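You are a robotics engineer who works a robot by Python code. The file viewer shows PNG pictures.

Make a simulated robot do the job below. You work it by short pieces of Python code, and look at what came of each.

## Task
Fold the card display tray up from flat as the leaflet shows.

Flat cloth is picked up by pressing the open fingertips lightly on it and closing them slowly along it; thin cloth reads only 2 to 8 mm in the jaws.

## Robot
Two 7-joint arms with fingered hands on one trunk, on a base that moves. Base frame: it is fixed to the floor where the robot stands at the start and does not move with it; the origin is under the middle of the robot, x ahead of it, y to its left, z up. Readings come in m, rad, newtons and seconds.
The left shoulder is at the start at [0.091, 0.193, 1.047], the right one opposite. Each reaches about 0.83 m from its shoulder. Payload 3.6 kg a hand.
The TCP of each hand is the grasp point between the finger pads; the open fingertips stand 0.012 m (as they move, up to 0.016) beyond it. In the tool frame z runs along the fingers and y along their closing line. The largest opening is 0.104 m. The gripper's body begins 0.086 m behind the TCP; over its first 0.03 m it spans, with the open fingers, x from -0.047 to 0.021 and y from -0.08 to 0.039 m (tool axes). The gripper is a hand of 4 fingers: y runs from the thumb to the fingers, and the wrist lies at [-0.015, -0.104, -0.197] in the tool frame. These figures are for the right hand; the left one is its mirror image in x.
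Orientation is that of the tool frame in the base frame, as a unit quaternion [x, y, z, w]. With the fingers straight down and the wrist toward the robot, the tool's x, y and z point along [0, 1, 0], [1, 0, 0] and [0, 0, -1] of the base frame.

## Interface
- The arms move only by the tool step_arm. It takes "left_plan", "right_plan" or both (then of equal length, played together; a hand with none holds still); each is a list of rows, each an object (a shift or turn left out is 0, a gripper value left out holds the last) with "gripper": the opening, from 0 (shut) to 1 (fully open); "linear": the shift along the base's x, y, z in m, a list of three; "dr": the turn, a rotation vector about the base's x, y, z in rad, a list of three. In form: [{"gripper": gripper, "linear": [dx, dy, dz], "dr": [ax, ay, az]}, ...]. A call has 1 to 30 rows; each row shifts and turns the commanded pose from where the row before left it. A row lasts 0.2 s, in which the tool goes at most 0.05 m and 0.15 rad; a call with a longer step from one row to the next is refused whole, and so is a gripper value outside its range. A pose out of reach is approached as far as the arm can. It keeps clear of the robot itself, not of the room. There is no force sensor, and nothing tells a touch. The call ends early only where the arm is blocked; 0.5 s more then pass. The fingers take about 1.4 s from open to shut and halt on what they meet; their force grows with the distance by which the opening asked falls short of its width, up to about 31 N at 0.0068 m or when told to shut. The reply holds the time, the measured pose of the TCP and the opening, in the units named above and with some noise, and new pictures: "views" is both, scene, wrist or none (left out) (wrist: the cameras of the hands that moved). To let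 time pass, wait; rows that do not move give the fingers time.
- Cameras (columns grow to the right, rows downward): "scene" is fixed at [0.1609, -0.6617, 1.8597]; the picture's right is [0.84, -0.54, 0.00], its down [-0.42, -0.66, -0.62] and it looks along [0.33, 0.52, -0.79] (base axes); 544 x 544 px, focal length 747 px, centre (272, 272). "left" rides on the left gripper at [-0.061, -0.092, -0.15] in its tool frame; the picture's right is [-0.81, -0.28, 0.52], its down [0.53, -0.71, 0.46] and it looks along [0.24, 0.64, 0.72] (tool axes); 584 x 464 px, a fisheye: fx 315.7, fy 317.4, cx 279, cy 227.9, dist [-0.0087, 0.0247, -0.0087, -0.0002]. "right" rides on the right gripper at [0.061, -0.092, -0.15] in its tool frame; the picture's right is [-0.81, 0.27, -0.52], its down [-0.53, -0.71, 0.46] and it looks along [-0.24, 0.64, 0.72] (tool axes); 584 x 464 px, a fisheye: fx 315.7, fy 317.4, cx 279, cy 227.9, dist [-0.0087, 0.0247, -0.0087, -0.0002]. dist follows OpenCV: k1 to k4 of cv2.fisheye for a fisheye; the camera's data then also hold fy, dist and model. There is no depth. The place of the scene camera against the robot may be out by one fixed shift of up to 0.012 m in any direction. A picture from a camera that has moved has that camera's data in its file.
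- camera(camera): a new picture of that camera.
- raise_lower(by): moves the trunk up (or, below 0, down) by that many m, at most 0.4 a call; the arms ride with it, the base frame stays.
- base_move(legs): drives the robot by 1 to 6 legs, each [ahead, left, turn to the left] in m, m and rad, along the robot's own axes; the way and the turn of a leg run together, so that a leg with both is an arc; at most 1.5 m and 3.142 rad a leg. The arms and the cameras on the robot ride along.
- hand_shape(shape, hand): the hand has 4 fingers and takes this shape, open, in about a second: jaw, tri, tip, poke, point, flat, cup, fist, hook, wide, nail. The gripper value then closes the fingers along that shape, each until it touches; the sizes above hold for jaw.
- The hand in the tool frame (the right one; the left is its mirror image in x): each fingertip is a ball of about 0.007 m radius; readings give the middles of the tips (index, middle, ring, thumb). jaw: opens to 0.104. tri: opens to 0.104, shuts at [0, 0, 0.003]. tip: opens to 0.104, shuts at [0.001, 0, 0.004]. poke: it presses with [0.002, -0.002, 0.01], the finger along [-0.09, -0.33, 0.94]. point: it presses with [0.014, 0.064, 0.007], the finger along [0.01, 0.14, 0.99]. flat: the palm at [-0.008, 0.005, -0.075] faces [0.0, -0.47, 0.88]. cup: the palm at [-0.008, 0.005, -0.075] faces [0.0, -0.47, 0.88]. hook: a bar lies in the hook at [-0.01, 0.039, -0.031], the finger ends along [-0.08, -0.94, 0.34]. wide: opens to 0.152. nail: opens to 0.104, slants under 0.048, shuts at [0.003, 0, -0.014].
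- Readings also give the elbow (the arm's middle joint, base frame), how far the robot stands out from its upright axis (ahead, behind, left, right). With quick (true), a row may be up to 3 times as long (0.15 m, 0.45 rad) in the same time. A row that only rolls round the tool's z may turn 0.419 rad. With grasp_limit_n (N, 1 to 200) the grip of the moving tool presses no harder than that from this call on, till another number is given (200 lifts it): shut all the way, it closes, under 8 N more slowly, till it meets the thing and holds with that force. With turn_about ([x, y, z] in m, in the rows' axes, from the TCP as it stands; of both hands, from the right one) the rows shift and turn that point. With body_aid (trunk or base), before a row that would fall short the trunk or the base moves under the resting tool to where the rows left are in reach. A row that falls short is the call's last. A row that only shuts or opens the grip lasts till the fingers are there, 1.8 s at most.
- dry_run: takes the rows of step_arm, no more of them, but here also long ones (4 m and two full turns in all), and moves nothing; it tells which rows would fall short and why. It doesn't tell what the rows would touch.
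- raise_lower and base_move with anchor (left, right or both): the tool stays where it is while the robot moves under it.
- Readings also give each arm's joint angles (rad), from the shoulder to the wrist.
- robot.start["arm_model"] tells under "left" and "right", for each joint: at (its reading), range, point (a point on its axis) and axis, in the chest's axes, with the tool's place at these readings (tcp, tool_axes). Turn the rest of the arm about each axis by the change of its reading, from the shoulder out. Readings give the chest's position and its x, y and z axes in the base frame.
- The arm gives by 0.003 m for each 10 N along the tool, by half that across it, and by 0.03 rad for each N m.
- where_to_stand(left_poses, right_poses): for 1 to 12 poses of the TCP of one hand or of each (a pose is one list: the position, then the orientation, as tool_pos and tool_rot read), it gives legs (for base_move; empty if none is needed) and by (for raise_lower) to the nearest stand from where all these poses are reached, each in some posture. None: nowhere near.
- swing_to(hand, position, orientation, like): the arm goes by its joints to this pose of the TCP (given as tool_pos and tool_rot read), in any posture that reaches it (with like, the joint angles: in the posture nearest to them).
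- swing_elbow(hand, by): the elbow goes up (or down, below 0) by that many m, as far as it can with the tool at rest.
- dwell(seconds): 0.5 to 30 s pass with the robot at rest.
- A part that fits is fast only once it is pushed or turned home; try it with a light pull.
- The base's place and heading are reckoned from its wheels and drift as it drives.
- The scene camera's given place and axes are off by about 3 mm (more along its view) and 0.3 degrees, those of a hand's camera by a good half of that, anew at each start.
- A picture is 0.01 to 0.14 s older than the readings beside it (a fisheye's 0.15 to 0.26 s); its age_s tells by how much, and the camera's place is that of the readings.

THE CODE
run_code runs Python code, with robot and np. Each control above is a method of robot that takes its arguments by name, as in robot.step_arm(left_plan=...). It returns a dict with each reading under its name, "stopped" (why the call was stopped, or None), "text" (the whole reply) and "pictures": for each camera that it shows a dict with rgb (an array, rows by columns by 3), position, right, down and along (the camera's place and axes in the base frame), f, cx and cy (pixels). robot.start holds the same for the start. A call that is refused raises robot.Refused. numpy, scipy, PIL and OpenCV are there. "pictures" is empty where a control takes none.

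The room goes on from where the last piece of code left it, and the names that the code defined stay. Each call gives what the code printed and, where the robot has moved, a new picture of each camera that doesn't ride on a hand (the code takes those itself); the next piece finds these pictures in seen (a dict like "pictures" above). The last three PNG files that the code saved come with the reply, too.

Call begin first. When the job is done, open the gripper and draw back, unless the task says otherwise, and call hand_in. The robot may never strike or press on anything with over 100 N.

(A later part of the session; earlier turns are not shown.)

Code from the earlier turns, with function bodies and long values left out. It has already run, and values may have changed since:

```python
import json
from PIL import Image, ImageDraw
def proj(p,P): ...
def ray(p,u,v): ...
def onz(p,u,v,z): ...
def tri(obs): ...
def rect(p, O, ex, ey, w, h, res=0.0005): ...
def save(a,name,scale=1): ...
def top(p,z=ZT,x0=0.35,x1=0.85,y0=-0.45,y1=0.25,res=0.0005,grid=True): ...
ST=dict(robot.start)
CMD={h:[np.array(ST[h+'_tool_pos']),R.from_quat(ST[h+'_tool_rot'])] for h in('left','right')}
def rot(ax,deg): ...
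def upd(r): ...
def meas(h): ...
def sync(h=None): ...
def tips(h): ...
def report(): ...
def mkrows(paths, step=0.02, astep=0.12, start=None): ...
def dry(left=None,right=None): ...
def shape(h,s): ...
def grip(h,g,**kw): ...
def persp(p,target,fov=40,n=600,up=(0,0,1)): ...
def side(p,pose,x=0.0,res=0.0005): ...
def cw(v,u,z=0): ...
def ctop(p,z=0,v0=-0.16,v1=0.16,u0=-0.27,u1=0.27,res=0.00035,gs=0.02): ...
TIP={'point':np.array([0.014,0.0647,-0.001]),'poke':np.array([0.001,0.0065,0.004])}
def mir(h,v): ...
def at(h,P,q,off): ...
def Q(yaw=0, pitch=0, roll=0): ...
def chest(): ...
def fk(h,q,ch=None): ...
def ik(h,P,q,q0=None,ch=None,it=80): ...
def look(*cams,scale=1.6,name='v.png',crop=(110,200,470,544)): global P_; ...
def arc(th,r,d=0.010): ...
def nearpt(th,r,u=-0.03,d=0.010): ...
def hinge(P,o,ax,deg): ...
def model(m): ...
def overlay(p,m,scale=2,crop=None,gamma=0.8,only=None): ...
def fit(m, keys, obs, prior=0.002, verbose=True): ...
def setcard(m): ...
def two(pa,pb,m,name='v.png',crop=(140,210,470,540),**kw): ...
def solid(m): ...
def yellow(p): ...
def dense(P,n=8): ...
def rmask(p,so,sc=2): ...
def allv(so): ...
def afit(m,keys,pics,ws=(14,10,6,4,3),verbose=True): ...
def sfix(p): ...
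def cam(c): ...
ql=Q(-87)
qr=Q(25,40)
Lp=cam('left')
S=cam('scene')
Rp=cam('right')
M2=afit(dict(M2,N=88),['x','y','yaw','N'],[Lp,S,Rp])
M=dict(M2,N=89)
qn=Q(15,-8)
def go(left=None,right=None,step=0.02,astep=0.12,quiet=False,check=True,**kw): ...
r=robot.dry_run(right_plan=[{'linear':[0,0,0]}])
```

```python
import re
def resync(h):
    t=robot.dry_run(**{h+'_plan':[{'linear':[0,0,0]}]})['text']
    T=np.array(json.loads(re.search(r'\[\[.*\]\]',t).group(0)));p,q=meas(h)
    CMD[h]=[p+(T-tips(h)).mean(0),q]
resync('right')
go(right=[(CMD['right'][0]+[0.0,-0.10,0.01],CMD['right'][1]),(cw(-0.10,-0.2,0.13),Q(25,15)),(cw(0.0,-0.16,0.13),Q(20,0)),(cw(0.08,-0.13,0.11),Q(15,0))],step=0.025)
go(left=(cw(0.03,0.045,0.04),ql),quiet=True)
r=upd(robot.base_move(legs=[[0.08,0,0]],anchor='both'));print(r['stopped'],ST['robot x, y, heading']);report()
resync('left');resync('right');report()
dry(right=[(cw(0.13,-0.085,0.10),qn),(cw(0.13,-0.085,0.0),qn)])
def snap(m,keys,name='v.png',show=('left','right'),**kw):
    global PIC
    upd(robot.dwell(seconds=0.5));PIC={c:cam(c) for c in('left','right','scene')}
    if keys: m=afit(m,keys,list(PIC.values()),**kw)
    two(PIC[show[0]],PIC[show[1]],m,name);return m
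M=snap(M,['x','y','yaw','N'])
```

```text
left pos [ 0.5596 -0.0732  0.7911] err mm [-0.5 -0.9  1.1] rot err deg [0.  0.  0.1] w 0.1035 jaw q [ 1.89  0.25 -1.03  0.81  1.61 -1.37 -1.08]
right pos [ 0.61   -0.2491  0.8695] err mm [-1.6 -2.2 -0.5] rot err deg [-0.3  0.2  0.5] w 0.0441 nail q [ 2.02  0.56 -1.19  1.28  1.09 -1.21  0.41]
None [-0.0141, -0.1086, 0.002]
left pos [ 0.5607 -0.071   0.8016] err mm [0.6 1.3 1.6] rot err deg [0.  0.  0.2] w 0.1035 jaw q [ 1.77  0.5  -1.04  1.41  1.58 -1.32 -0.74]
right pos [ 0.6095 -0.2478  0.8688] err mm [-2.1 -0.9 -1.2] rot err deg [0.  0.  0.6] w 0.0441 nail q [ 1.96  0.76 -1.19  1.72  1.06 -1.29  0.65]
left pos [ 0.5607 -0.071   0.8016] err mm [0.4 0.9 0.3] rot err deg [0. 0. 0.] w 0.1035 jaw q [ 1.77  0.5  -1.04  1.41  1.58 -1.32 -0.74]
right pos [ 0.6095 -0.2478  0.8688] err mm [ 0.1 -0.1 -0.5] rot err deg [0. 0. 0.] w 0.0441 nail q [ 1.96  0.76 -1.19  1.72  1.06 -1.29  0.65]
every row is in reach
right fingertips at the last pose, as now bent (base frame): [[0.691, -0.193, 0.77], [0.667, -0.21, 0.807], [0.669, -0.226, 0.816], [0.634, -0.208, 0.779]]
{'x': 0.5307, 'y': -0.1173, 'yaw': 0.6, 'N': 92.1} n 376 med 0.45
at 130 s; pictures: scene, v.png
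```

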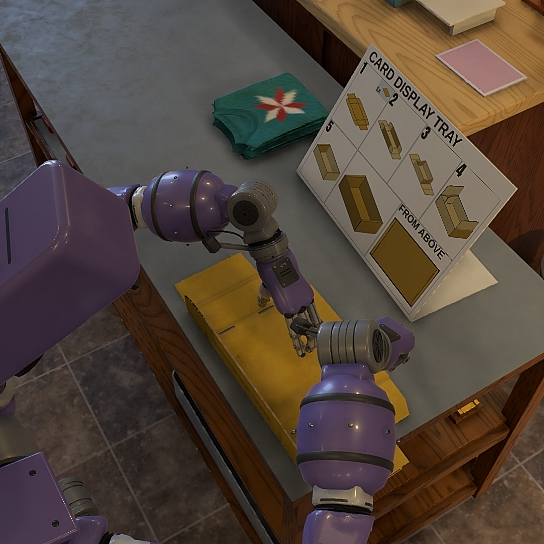

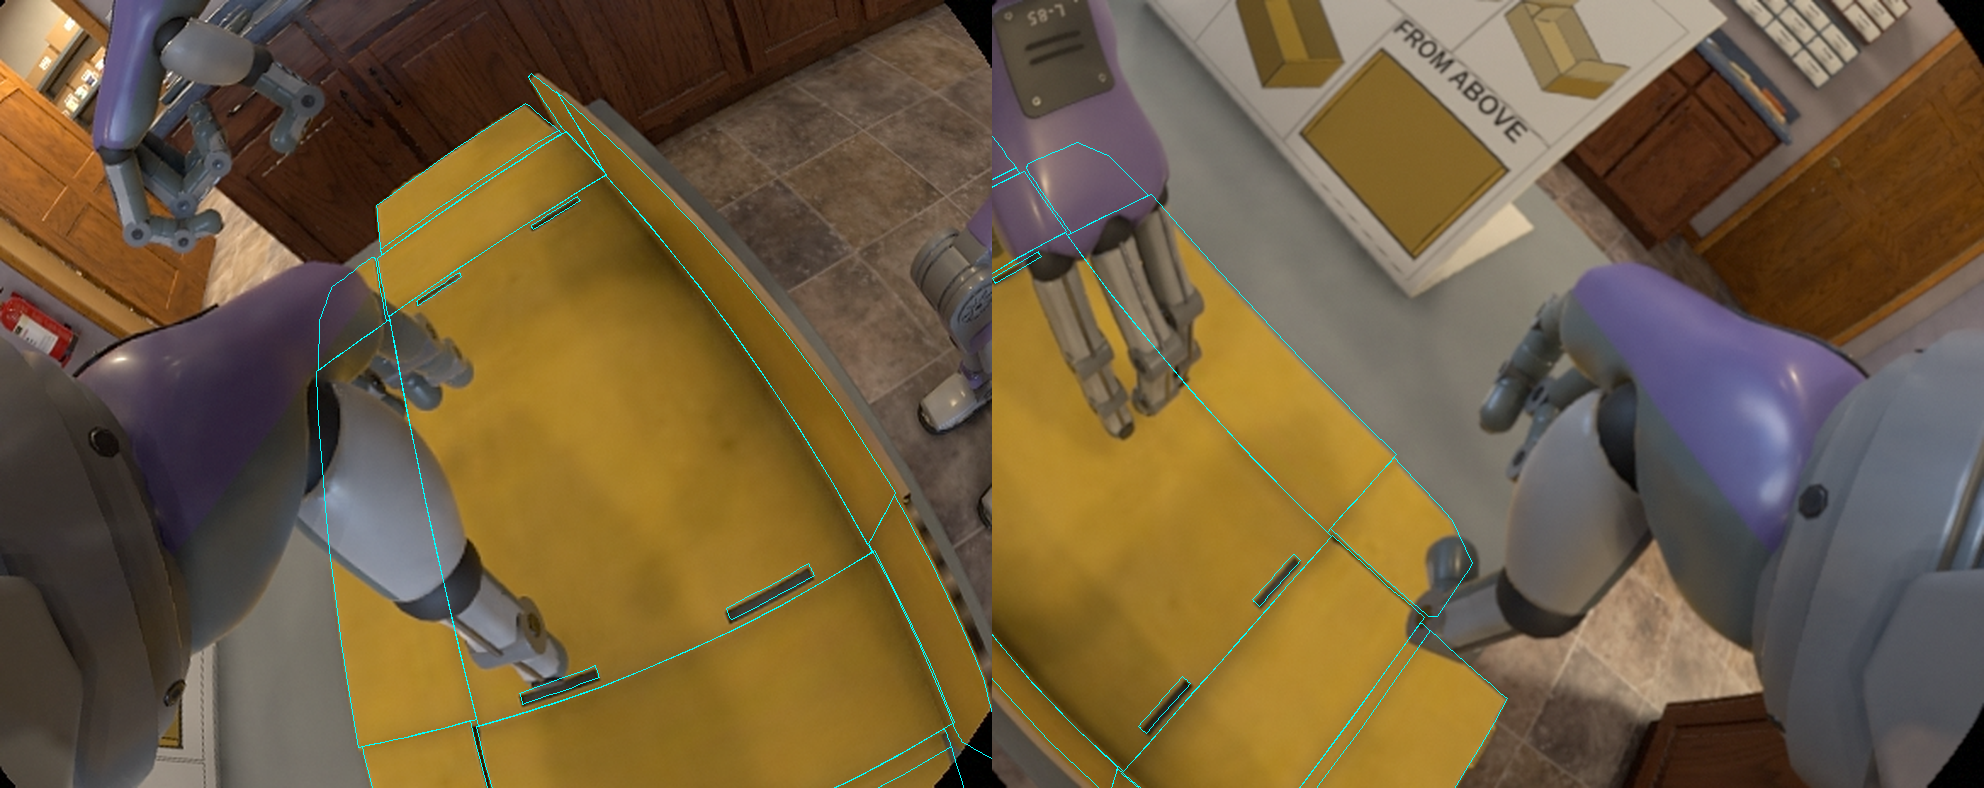

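```python
setcard(M);ql=Q(-87)
go(left=(cw(0.03,0.04,0.022),ql),step=0.01,quiet=True);go(left=(cw(0.03,0.04,0.009),ql),step=0.004)
TIP['nail']=np.array(ST['right_fingertips'][0]);qn=Q(10,-9)
go(right=[at('right',cw(0.16,-0.075,0.07),qn,TIP['nail']),at('right',cw(0.16,-0.075,0.02),qn,TIP['nail'])],step=0.015)
for z in(0.014,0.011,0.009,0.007,0.005,0.004):
    go(right=at('right',cw(0.16,-0.075,z),qn,TIP['nail']),quiet=True)
    e=(meas('right')[0]-CMD['right'][0])*1000;print(z,np.round(e,1),np.round(tips('right')[[0,3]],4).tolist(),ST['right_fingertips'][0])
    if e[2]>1.8 and z<0.012: break
snap(M,None)
save(np.hstack([persp(PIC[c],cw(0.15,-0.075,0.01),35,800)['rgb'] for c in('left','right')]),'z.png')
```

```text
left pos [ 0.5614 -0.0771  0.7734] err mm [ 1.1 -0.1  4.4] rot err deg [-1.  -0.4 -0.2] w 0.1032 jaw q [ 1.72  0.48 -1.04  1.38  1.56 -1.27 -0.79]
right pos [ 0.61   -0.2468  0.8694] err mm [0.6 0.9 0.1] rot err deg [0. 0. 0.] w 0.0441 nail q [ 1.96  0.76 -1.19  1.72  1.06 -1.29  0.64]
left pos [ 0.5621 -0.0757  0.7727] err mm [1.8 1.3 3.7] rot err deg [-1.  -0.4 -0.2] w 0.0968 jaw q [ 1.72  0.48 -1.04  1.38  1.56 -1.27 -0.79]
right pos [ 0.6608 -0.1979  0.7709] err mm [-0.2  0.1  0.5] rot err deg [0.  0.1 0.1] w 0.0441 nail q [ 1.9   0.42 -1.26  1.23  0.99 -1.24  0.6 ]
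0.014 [ 0.1 -0.7  1.2] [[0.6916, -0.1913, 0.7751], [0.634, -0.2031, 0.7851]] [0.0016, 0.0294, -0.0144]
0.011 [ 0.2 -0.9 -0.2] [[0.6917, -0.1915, 0.7708], [0.6341, -0.2033, 0.7807]] [0.0016, 0.0294, -0.0144]
0.009 [-0.  -0.2 -0.2] [[0.6915, -0.1908, 0.7688], [0.6339, -0.2026, 0.7787]] [0.0016, 0.0294, -0.0144]
0.007 [ 0.2 -0.4  1.9] [[0.6917, -0.191, 0.7689], [0.6341, -0.2028, 0.7788]] [0.0016, 0.0294, -0.0144]
at 137 s; pictures: scene, v.png, z.png
```

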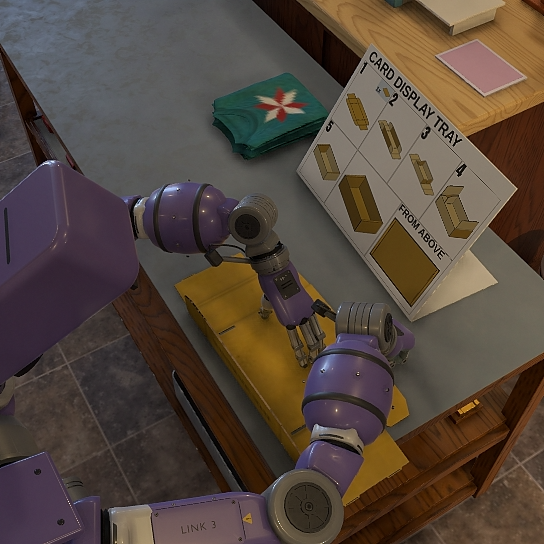

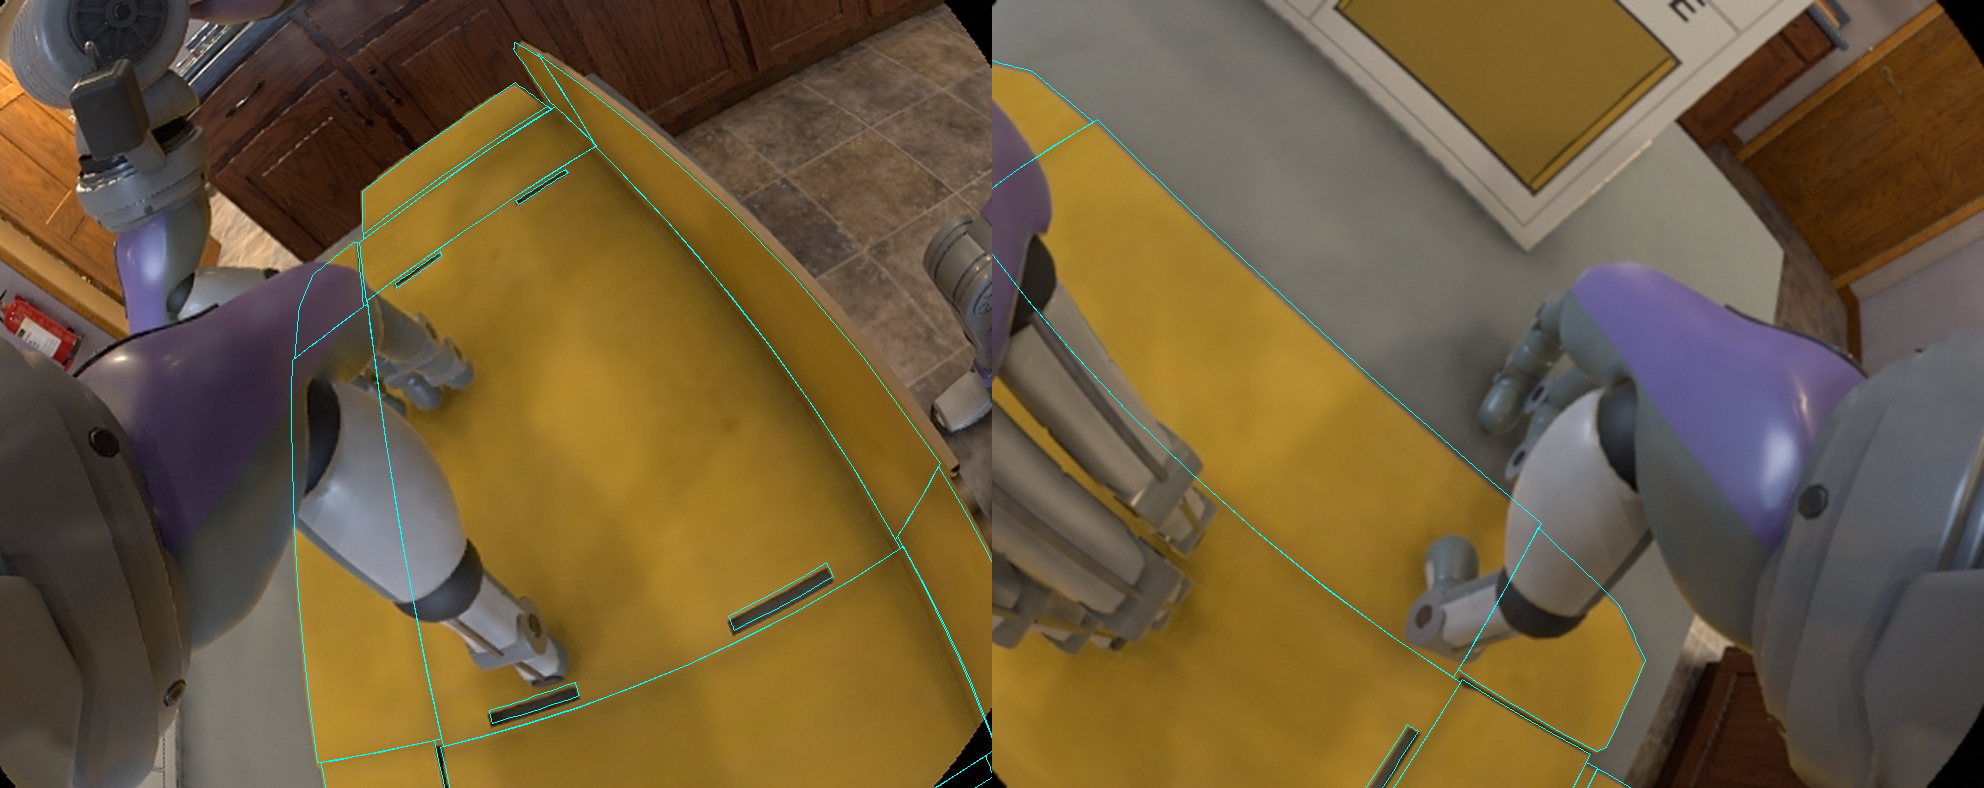

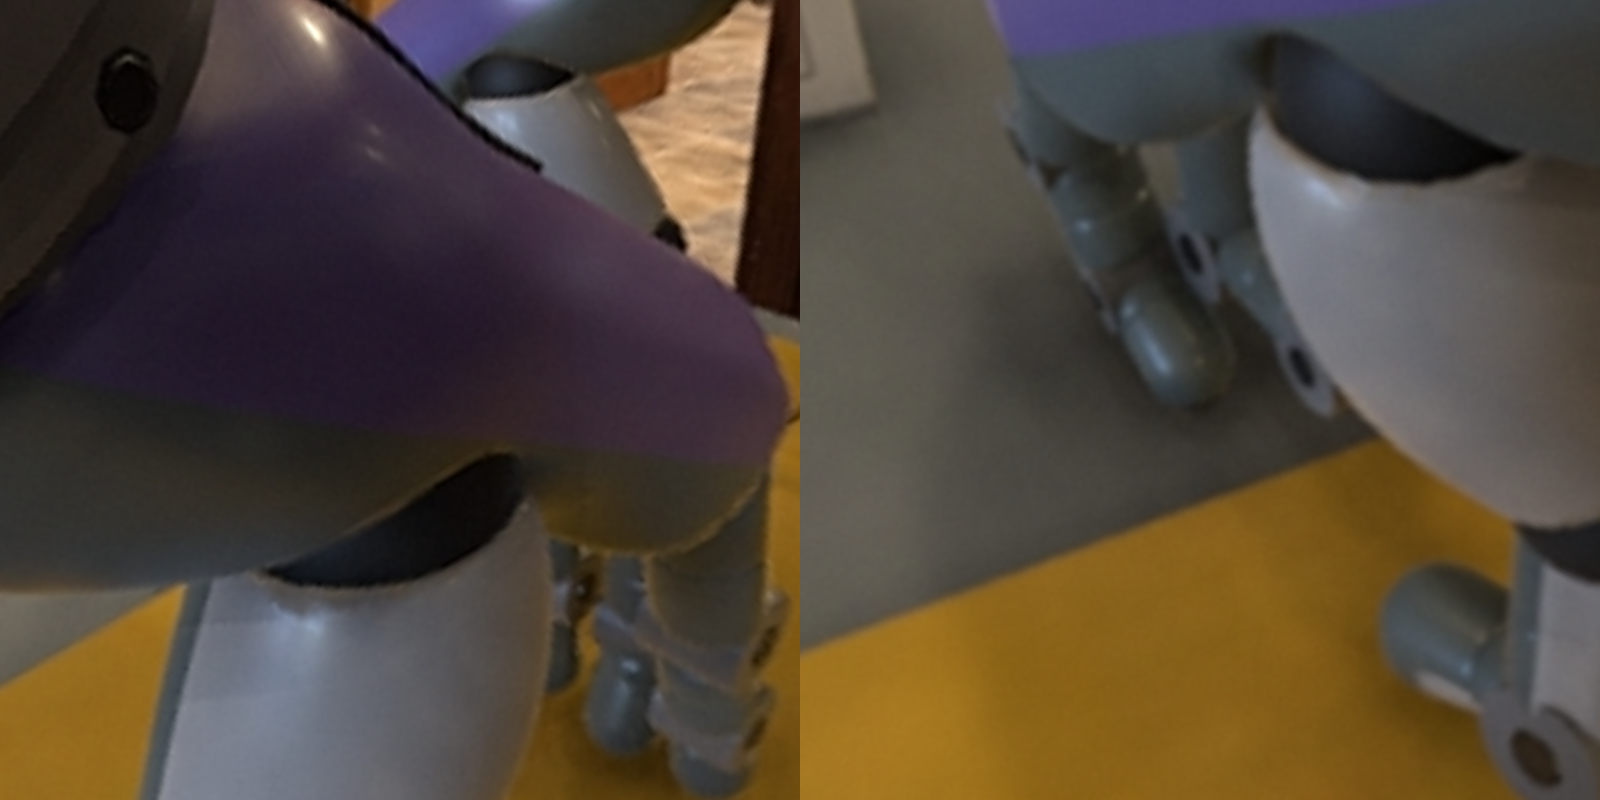

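```python
for v in(0.152,0.147,0.142):
    go(right=at('right',cw(v,-0.075,0.0075),qn,TIP['nail']),step=0.002,quiet=True)
    e=(meas('right')[0]-CMD['right'][0])*1000;print(v,np.round(e,1),np.round(tips('right')[[0,3]],4).tolist(),ST['right_fingertips'][0],np.round((meas('left')[0]-CMD['left'][0])*1000,1))
M2=snap(M,['x','y','yaw','N','F'])
save(np.hstack([persp(PIC[c],cw(0.15,-0.075,0.01),35,800)['rgb'] for c in('right',)]),'z.png')
```

```text
0.152 [-0.6 -1.6  1.2] [[0.6829, -0.1922, 0.7687], [0.6253, -0.204, 0.7786]] [0.0016, 0.0294, -0.0144] [ 0.7 -1.2  4.2]
0.147 [ 0.5 -1.2  0.4] [[0.679, -0.192, 0.7679], [0.6214, -0.2037, 0.7778]] [0.0016, 0.0294, -0.0144] [ 1.5 -0.8  3.7]
0.142 [ 0.9 -0.7 -0.3] [[0.6745, -0.1916, 0.7675], [0.6168, -0.2032, 0.7771]] [0.0015, 0.0295, -0.0147] [ 1.7 -0.7  4.2]
{'x': 0.5308, 'y': -0.1178, 'yaw': 0.6, 'N': 92.0, 'F': -3.1} n 353 med 0.43
at 141 s; pictures: scene, v.png, z.png
```

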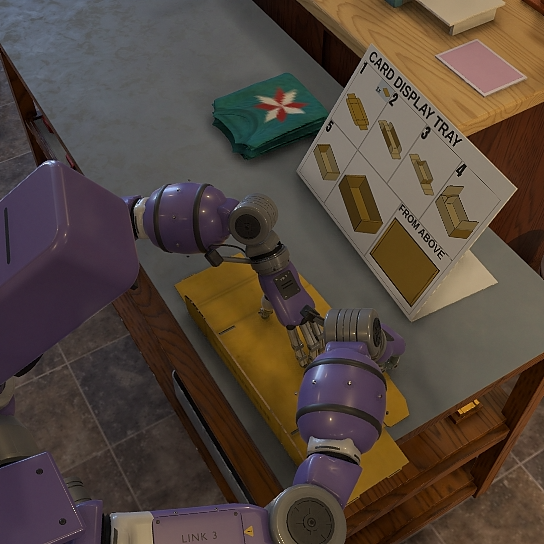

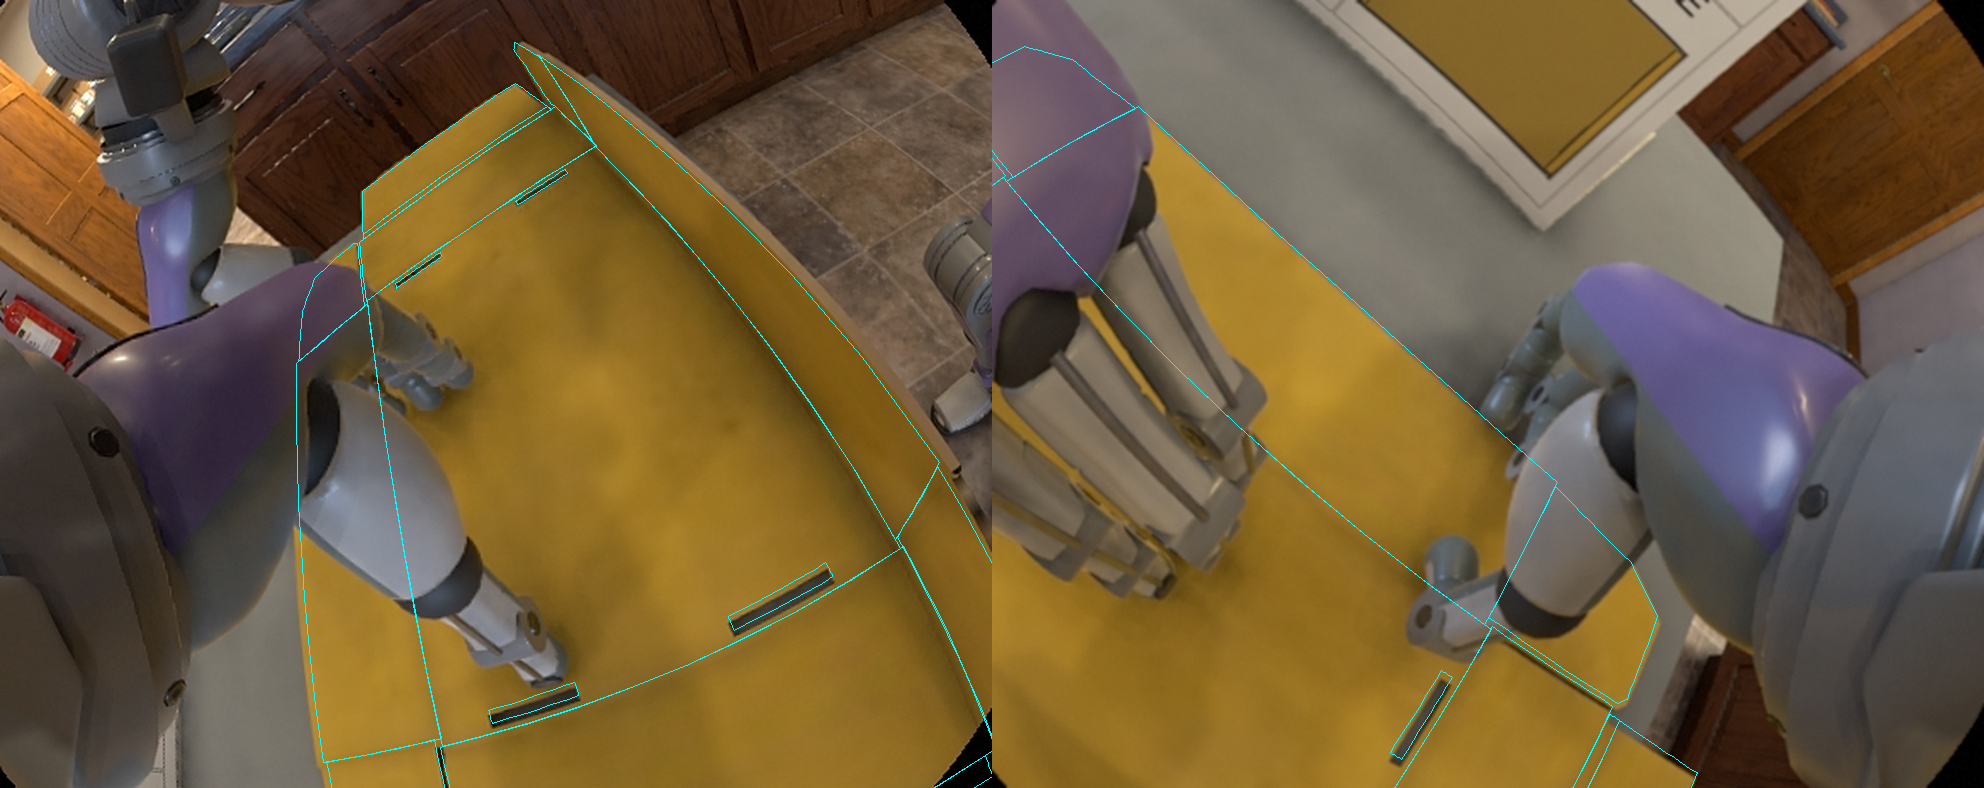

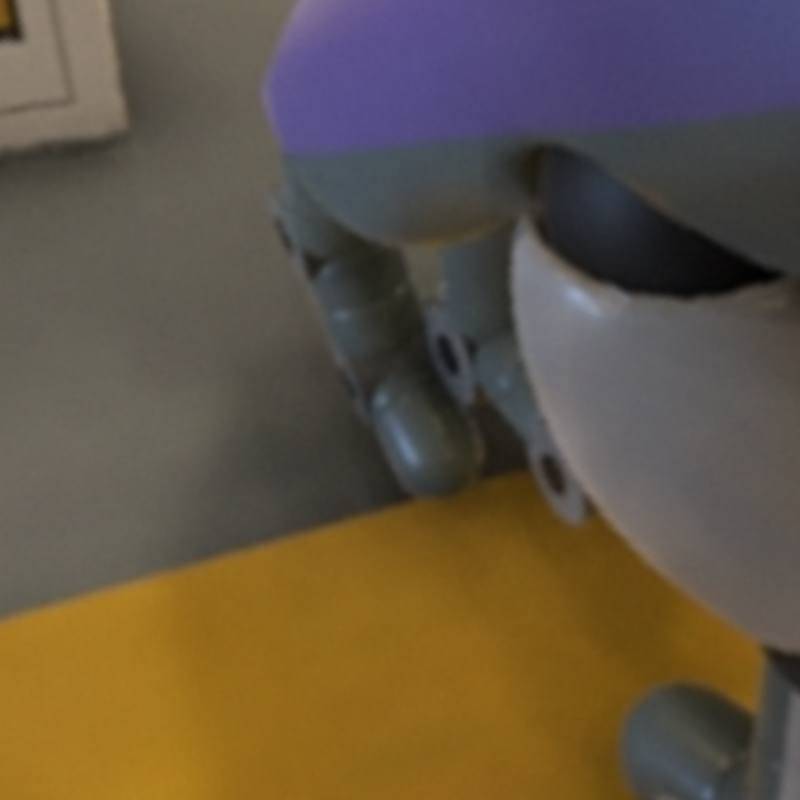

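```python
go(right=at('right',cw(0.160,-0.075,0.009),qn,TIP['nail']),step=0.004,quiet=True)
for z in(0.006,0.004,0.002,0.0):
    go(right=at('right',cw(0.16,-0.075,z),qn,TIP['nail']),quiet=True);upd(robot.dwell(seconds=0.5))
    e=(meas('right')[0]-CMD['right'][0])*1000;print(z,np.round(e,1),np.round(tips('right')[[0,3]],4).tolist(),ST['right_fingertips'][0])
    if e[2]>2.5: break
zn=z
```

```text
0.006 [-0.2 -1.3  1.1] [[0.6908, -0.1918, 0.7671], [0.6336, -0.2037, 0.7768]] [0.0019, 0.029, -0.0142]
0.004 [ 0.1 -1.2  2.9] [[0.6902, -0.1933, 0.7675], [0.6338, -0.2037, 0.7765]] [0.0005, 0.0278, -0.0145]
at 145 s; pictures: scene
```

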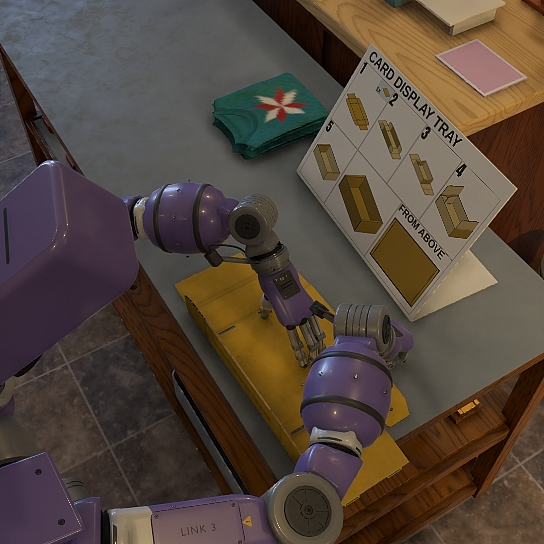

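```python
for v in(0.152,0.146,0.141,0.136):
    go(right=at('right',cw(v,-0.075,0.0045),qn,TIP['nail']),step=0.002,quiet=True)
    e=(meas('right')[0]-CMD['right'][0])*1000;print(v,np.round(e,1),np.round(tips('right')[[0,3]],4).tolist(),ST['right_fingertips'][0],np.round((meas('left')[0]-CMD['left'][0])*1000,1))
M2=snap(M,['x','y','yaw','N','F'])
save(np.hstack([persp(PIC[c],cw(0.14,-0.075,0.01),35,800)['rgb'] for c in('right',)]),'z.png')
```

```text
0.152 [ 1.8 -0.7  3.8] [[0.6852, -0.192, 0.7676], [0.6275, -0.2031, 0.7779]] [0.0011, 0.0294, -0.0134] [ 1.6 -0.8  4.2]
0.146 [ 0.9 -0.5  2.1] [[0.6768, -0.1922, 0.7667], [0.6206, -0.203, 0.7763]] [0.0011, 0.0278, -0.0141] [ 1.6 -0.7  4.2]
0.141 [ 2.5 -0.8  3.3] [[0.6759, -0.1929, 0.7675], [0.6172, -0.2034, 0.7774]] [0.0003, 0.0303, -0.0139] [ 1.6 -0.6  3.7]
0.136 [ 3.4 -0.2  3.3] [[0.6726, -0.1914, 0.7671], [0.613, -0.2026, 0.7773]] [0.0012, 0.0313, -0.0136] [ 1.4 -0.8  3.4]
{'x': 0.5292, 'y': -0.1164, 'yaw': 0.1, 'N': 92.8, 'F': -1.8} n 375 med 0.5
at 150 s; pictures: scene, v.png, z.png
```

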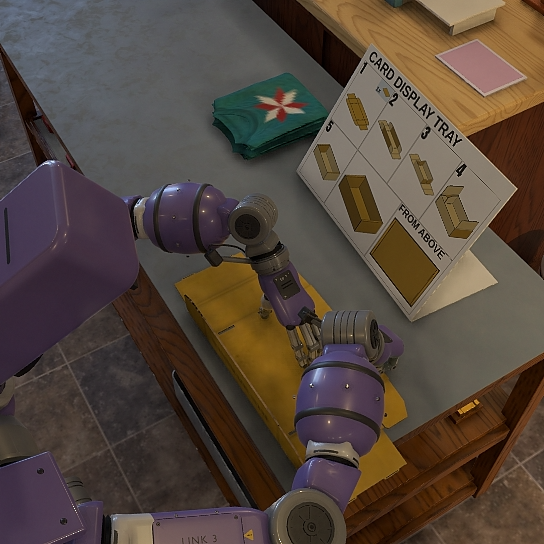

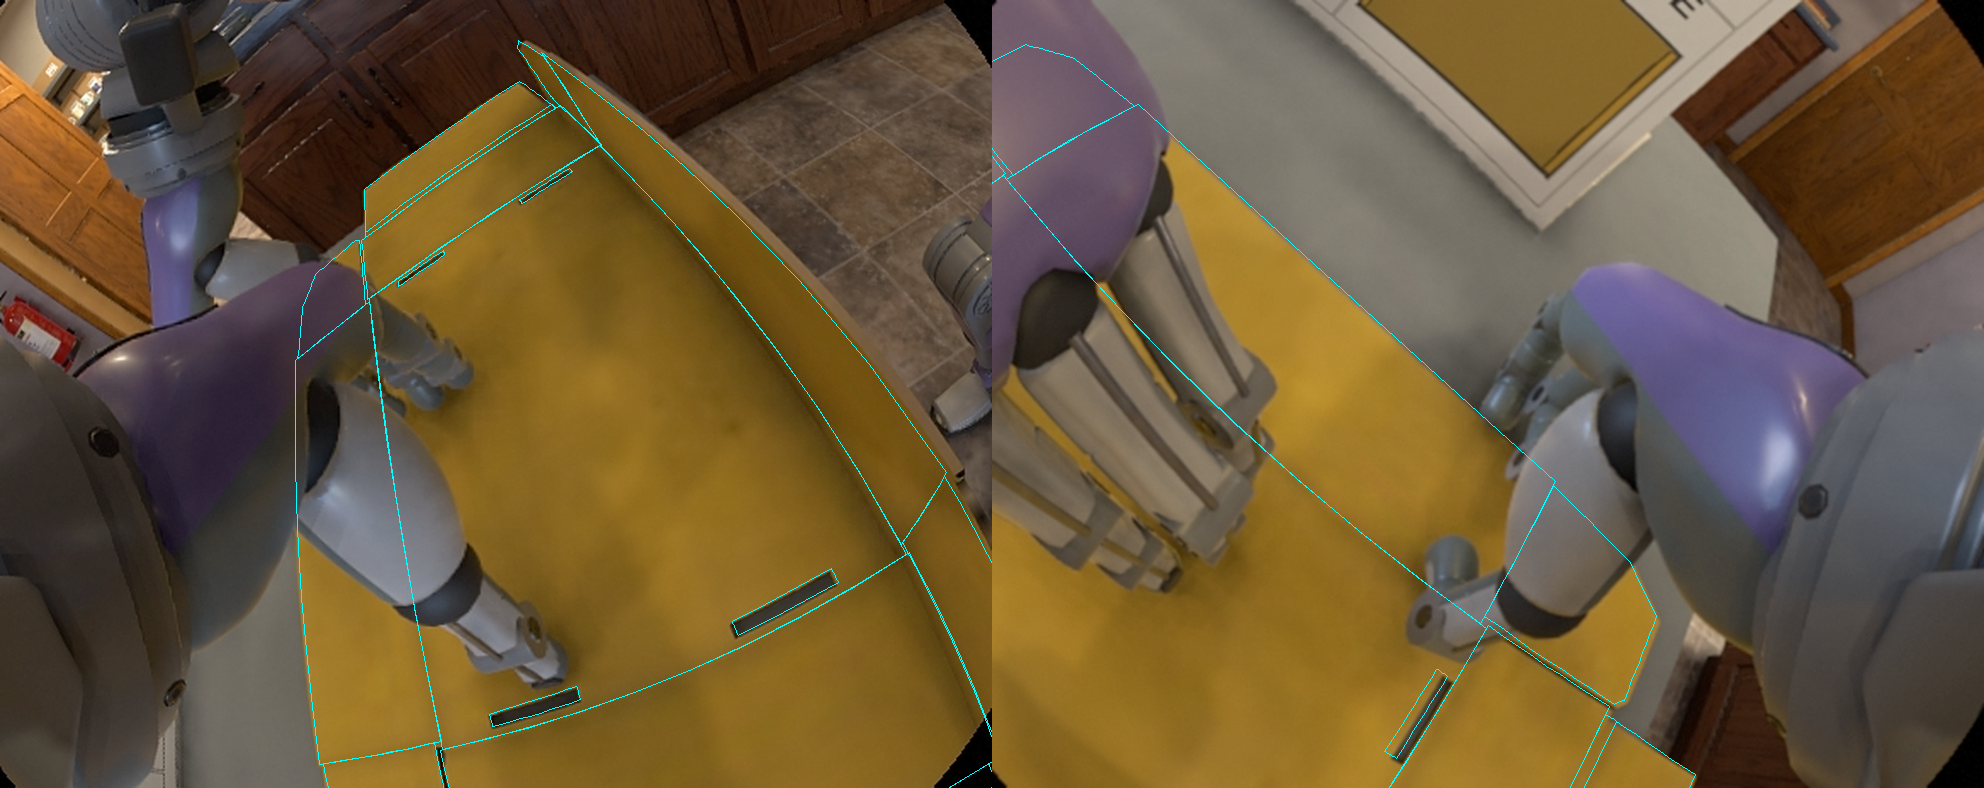

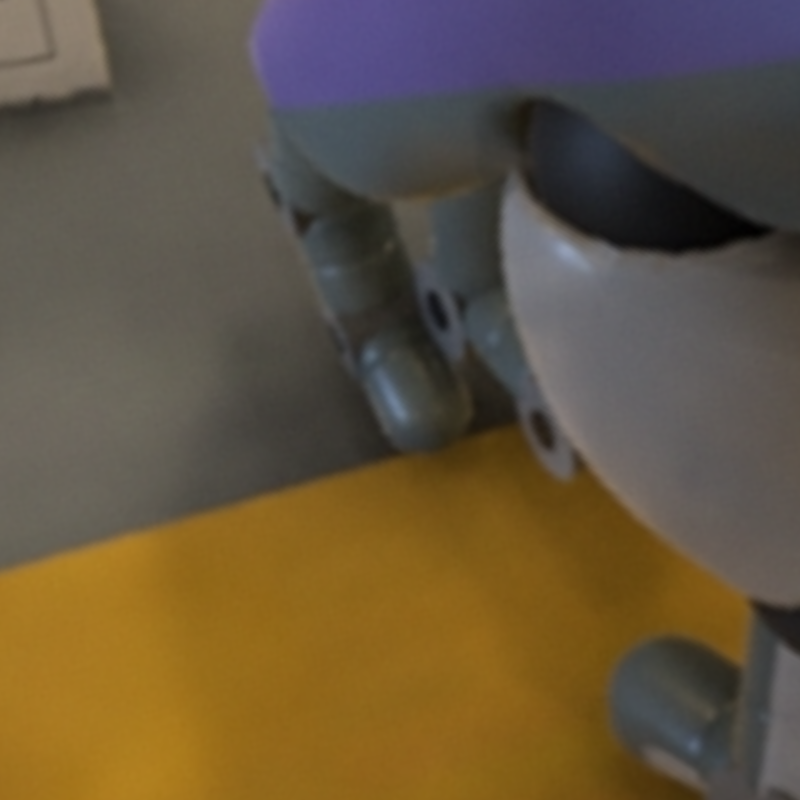

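```python
go(right=[at('right',cw(0.155,-0.075,0.009),qn,TIP['nail']),at('right',cw(0.155,-0.08,0.05),qn,TIP['nail']),(cw(0.06,-0.13,0.10),Q(0,0))],step=0.015,quiet=True)
go(left=[(cw(0.03,0.04,0.03),ql),(cw(0.03,0.06,0.10),ql),(cw(0.03,0.09,0.11),Q(-70,25))],step=0.015)
shape('right','hook');grip('right',1.0);upd(robot.dwell(seconds=1.5));print(ST['right_fingertips'])
p=cam('left');save(np.hstack([side(p,meas('right'),0.0,0.0003),np.array(Image.fromarray(cam('right')['rgb']).resize((1089,866)))[:866,:1000]]),'z.png')
```

```text
left pos [ 0.5599 -0.0269  0.8689] err mm [ 0.1  0.1 -1.1] rot err deg [-0.  -0.   0.1] w 0.0962 jaw q [ 1.53  0.79 -0.75  1.71  1.74 -0.99 -0.64]
right pos [ 0.5925 -0.2468  0.8606] err mm [ 0.5 -0.1  0.6] rot err deg [-0.1  0.2 -0. ] w 0.044 nail q [ 1.96  0.74 -1.22  1.83  0.9  -1.46  1.01]
right hook [[0.0078, 0.0361, -0.0141], [-0.0098, 0.0376, -0.0104], [-0.0283, 0.0338, -0.0127], [0.0482, 0.0508, -0.0426]] 0.04
right w 0.0401 [[0.008, 0.0329, -0.0165], [-0.0098, 0.0376, -0.0095], [-0.028, 0.0315, -0.0165], [0.0497, 0.0483, -0.0423]]
[[0.008, 0.0329, -0.0165], [-0.0098, 0.0376, -0.0095], [-0.028, 0.0315, -0.0165], [0.0497, 0.0483, -0.0423]]
at 163 s; pictures: scene, z.png
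```

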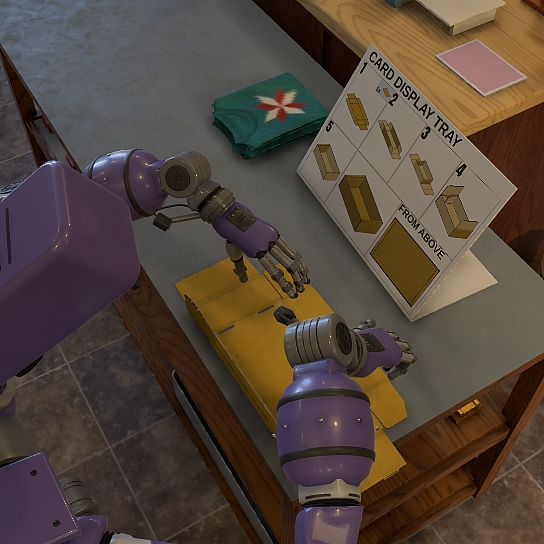

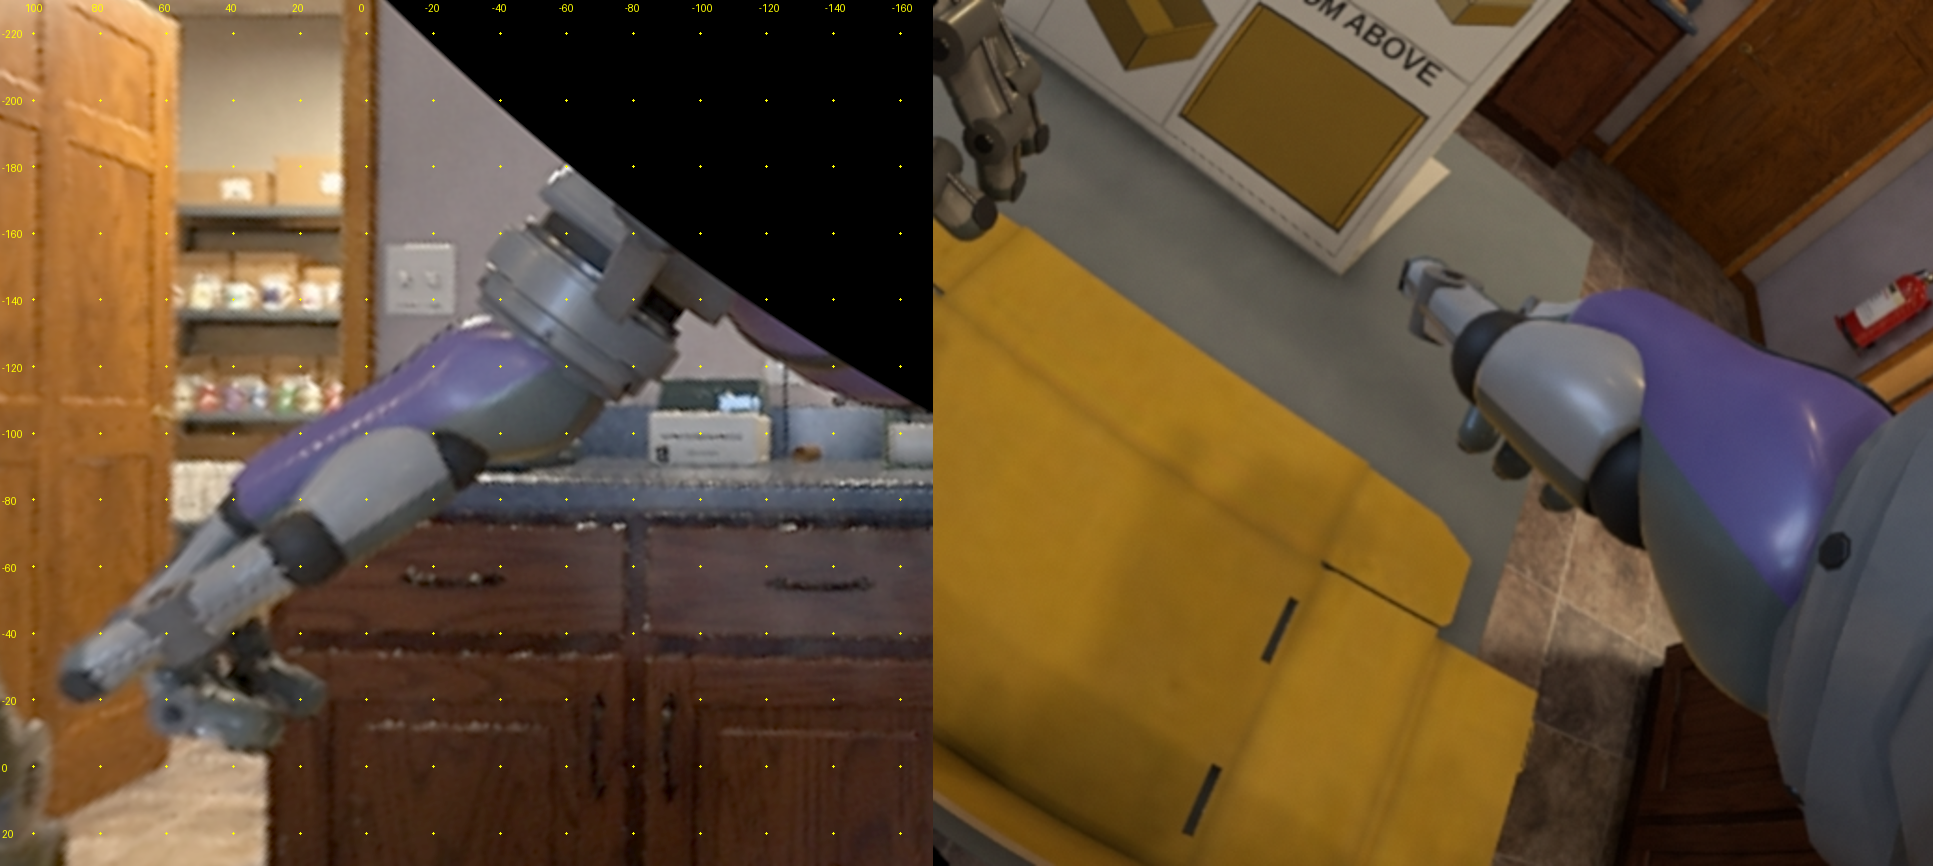

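```python
M=snap(dict(M2,F=0),['x','y','yaw']);setcard(M)
TIP['hook']=np.array([0.008,0.0329,-0.0165]);qh=Q(5,0)
go(right=[at('right',cw(0.16,-0.07,0.08),qh,TIP['hook']),at('right',cw(0.158,-0.07,0.015),qh,TIP['hook'])],step=0.015,quiet=True)
qp=Q(0,10)
go(left=[(cw(-0.02,0.09,0.13),Q(-35,15),0.45),(cw(-0.079,0.07,0.10),qp,0.45)],step=0.02)
go(left=[(cw(-0.079,0.07,0.048),qp,0.45)],step=0.01)
snap(M,None)
```

```text
{'x': 0.5288, 'y': -0.1173, 'yaw': -0.3} n 414 med 0.63
left pos [ 0.4498 -0.0457  0.8599] err mm [-0.3  1.2 -0.1] rot err deg [ 0.2 -0.1  0.2] w 0.0473 jaw q [ 1.65  0.57 -1.07  2.45  0.49 -1.98  1.31]
right pos [ 0.6538 -0.1967  0.7596] err mm [-0.6  2.   1.1] rot err deg [ 0.2  0.2 -0.4] w 0.0401 hook q [ 1.84  0.51 -1.32  1.45  0.77 -1.18  0.92]
left pos [ 0.4507 -0.0456  0.808 ] err mm [0.6 1.3 0. ] rot err deg [ 0.2 -0.1  0. ] w 0.0473 jaw q [ 1.54  0.62 -1.18  2.42  0.33 -1.85  1.33]
right pos [ 0.6538 -0.1971  0.7592] err mm [-0.6  1.6  0.7] rot err deg [ 0.1  0.2 -0.4] w 0.0401 hook q [ 1.84  0.51 -1.32  1.45  0.77 -1.18  0.92]
at 176 s; pictures: scene, v.png
```

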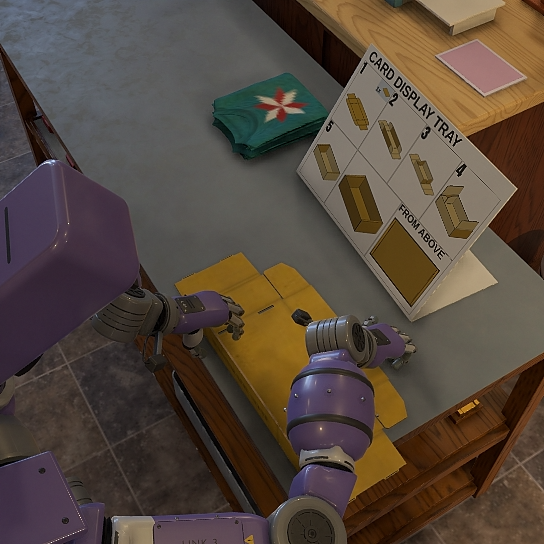

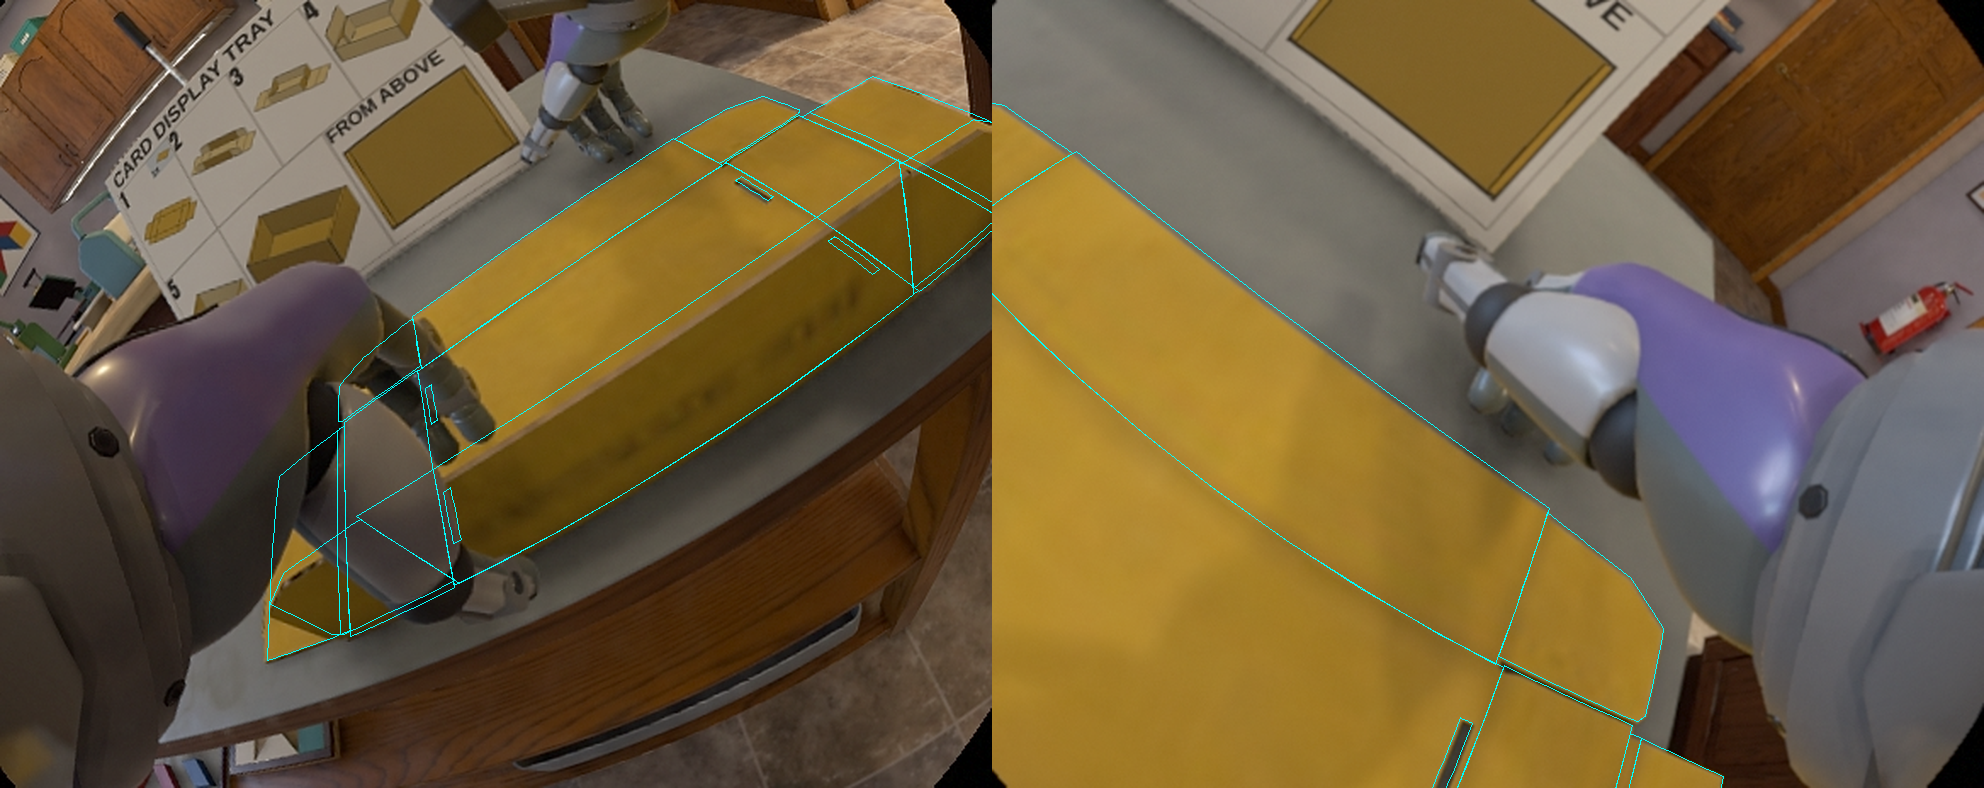

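```python
Lp=PIC['left']
for (u,v) in((700,314),(600,378),(500,443),(900,185),(700,360),(700,290),(800,500),(900,700)):
    print((u,v),Lp['rgb'][int(v/1.7),int(u/1.7)],round(yellow(Lp)[int(v/1.7),int(u/1.7)],2))
for (u,v) in((700,314),(600,378),(500,443)):
    d=ray(Lp,u/1.7-0.5,v/1.7-0.5);X=onz(Lp,u/1.7-0.5,v/1.7-0.5,0.7605+0.063);print(rot('z',-M['yaw']).apply(X-[M['x'],M['y'],M['z']]))
save(np.hstack([overlay(Lp,dict(M,N=85),4,(330,60,584,260),only=['N','NR','base']),overlay(PIC['scene'],dict(M,N=85),4,(160,250,360,450),only=['N','NR','NL','base'])]),'z.png')
```

```text
(700, 314) [122  87  33] 1.0
(600, 378) [134  96  32] 1.0
(500, 443) [119  85  33] 1.0
(900, 185) [82 55 12] 1.0
(700, 360) [81 54  6] 1.0
(700, 290) [130  91  22] 1.0
(800, 500) [30 16  6] 0.0
(900, 700) [67 50 36] 0.19
[-0.0799317 -0.0202222  0.063    ]
[-0.07925971  0.01606754  0.063     ]
[-0.0797976   0.05323991  0.063     ]
at 176 s; pictures: z.png
```

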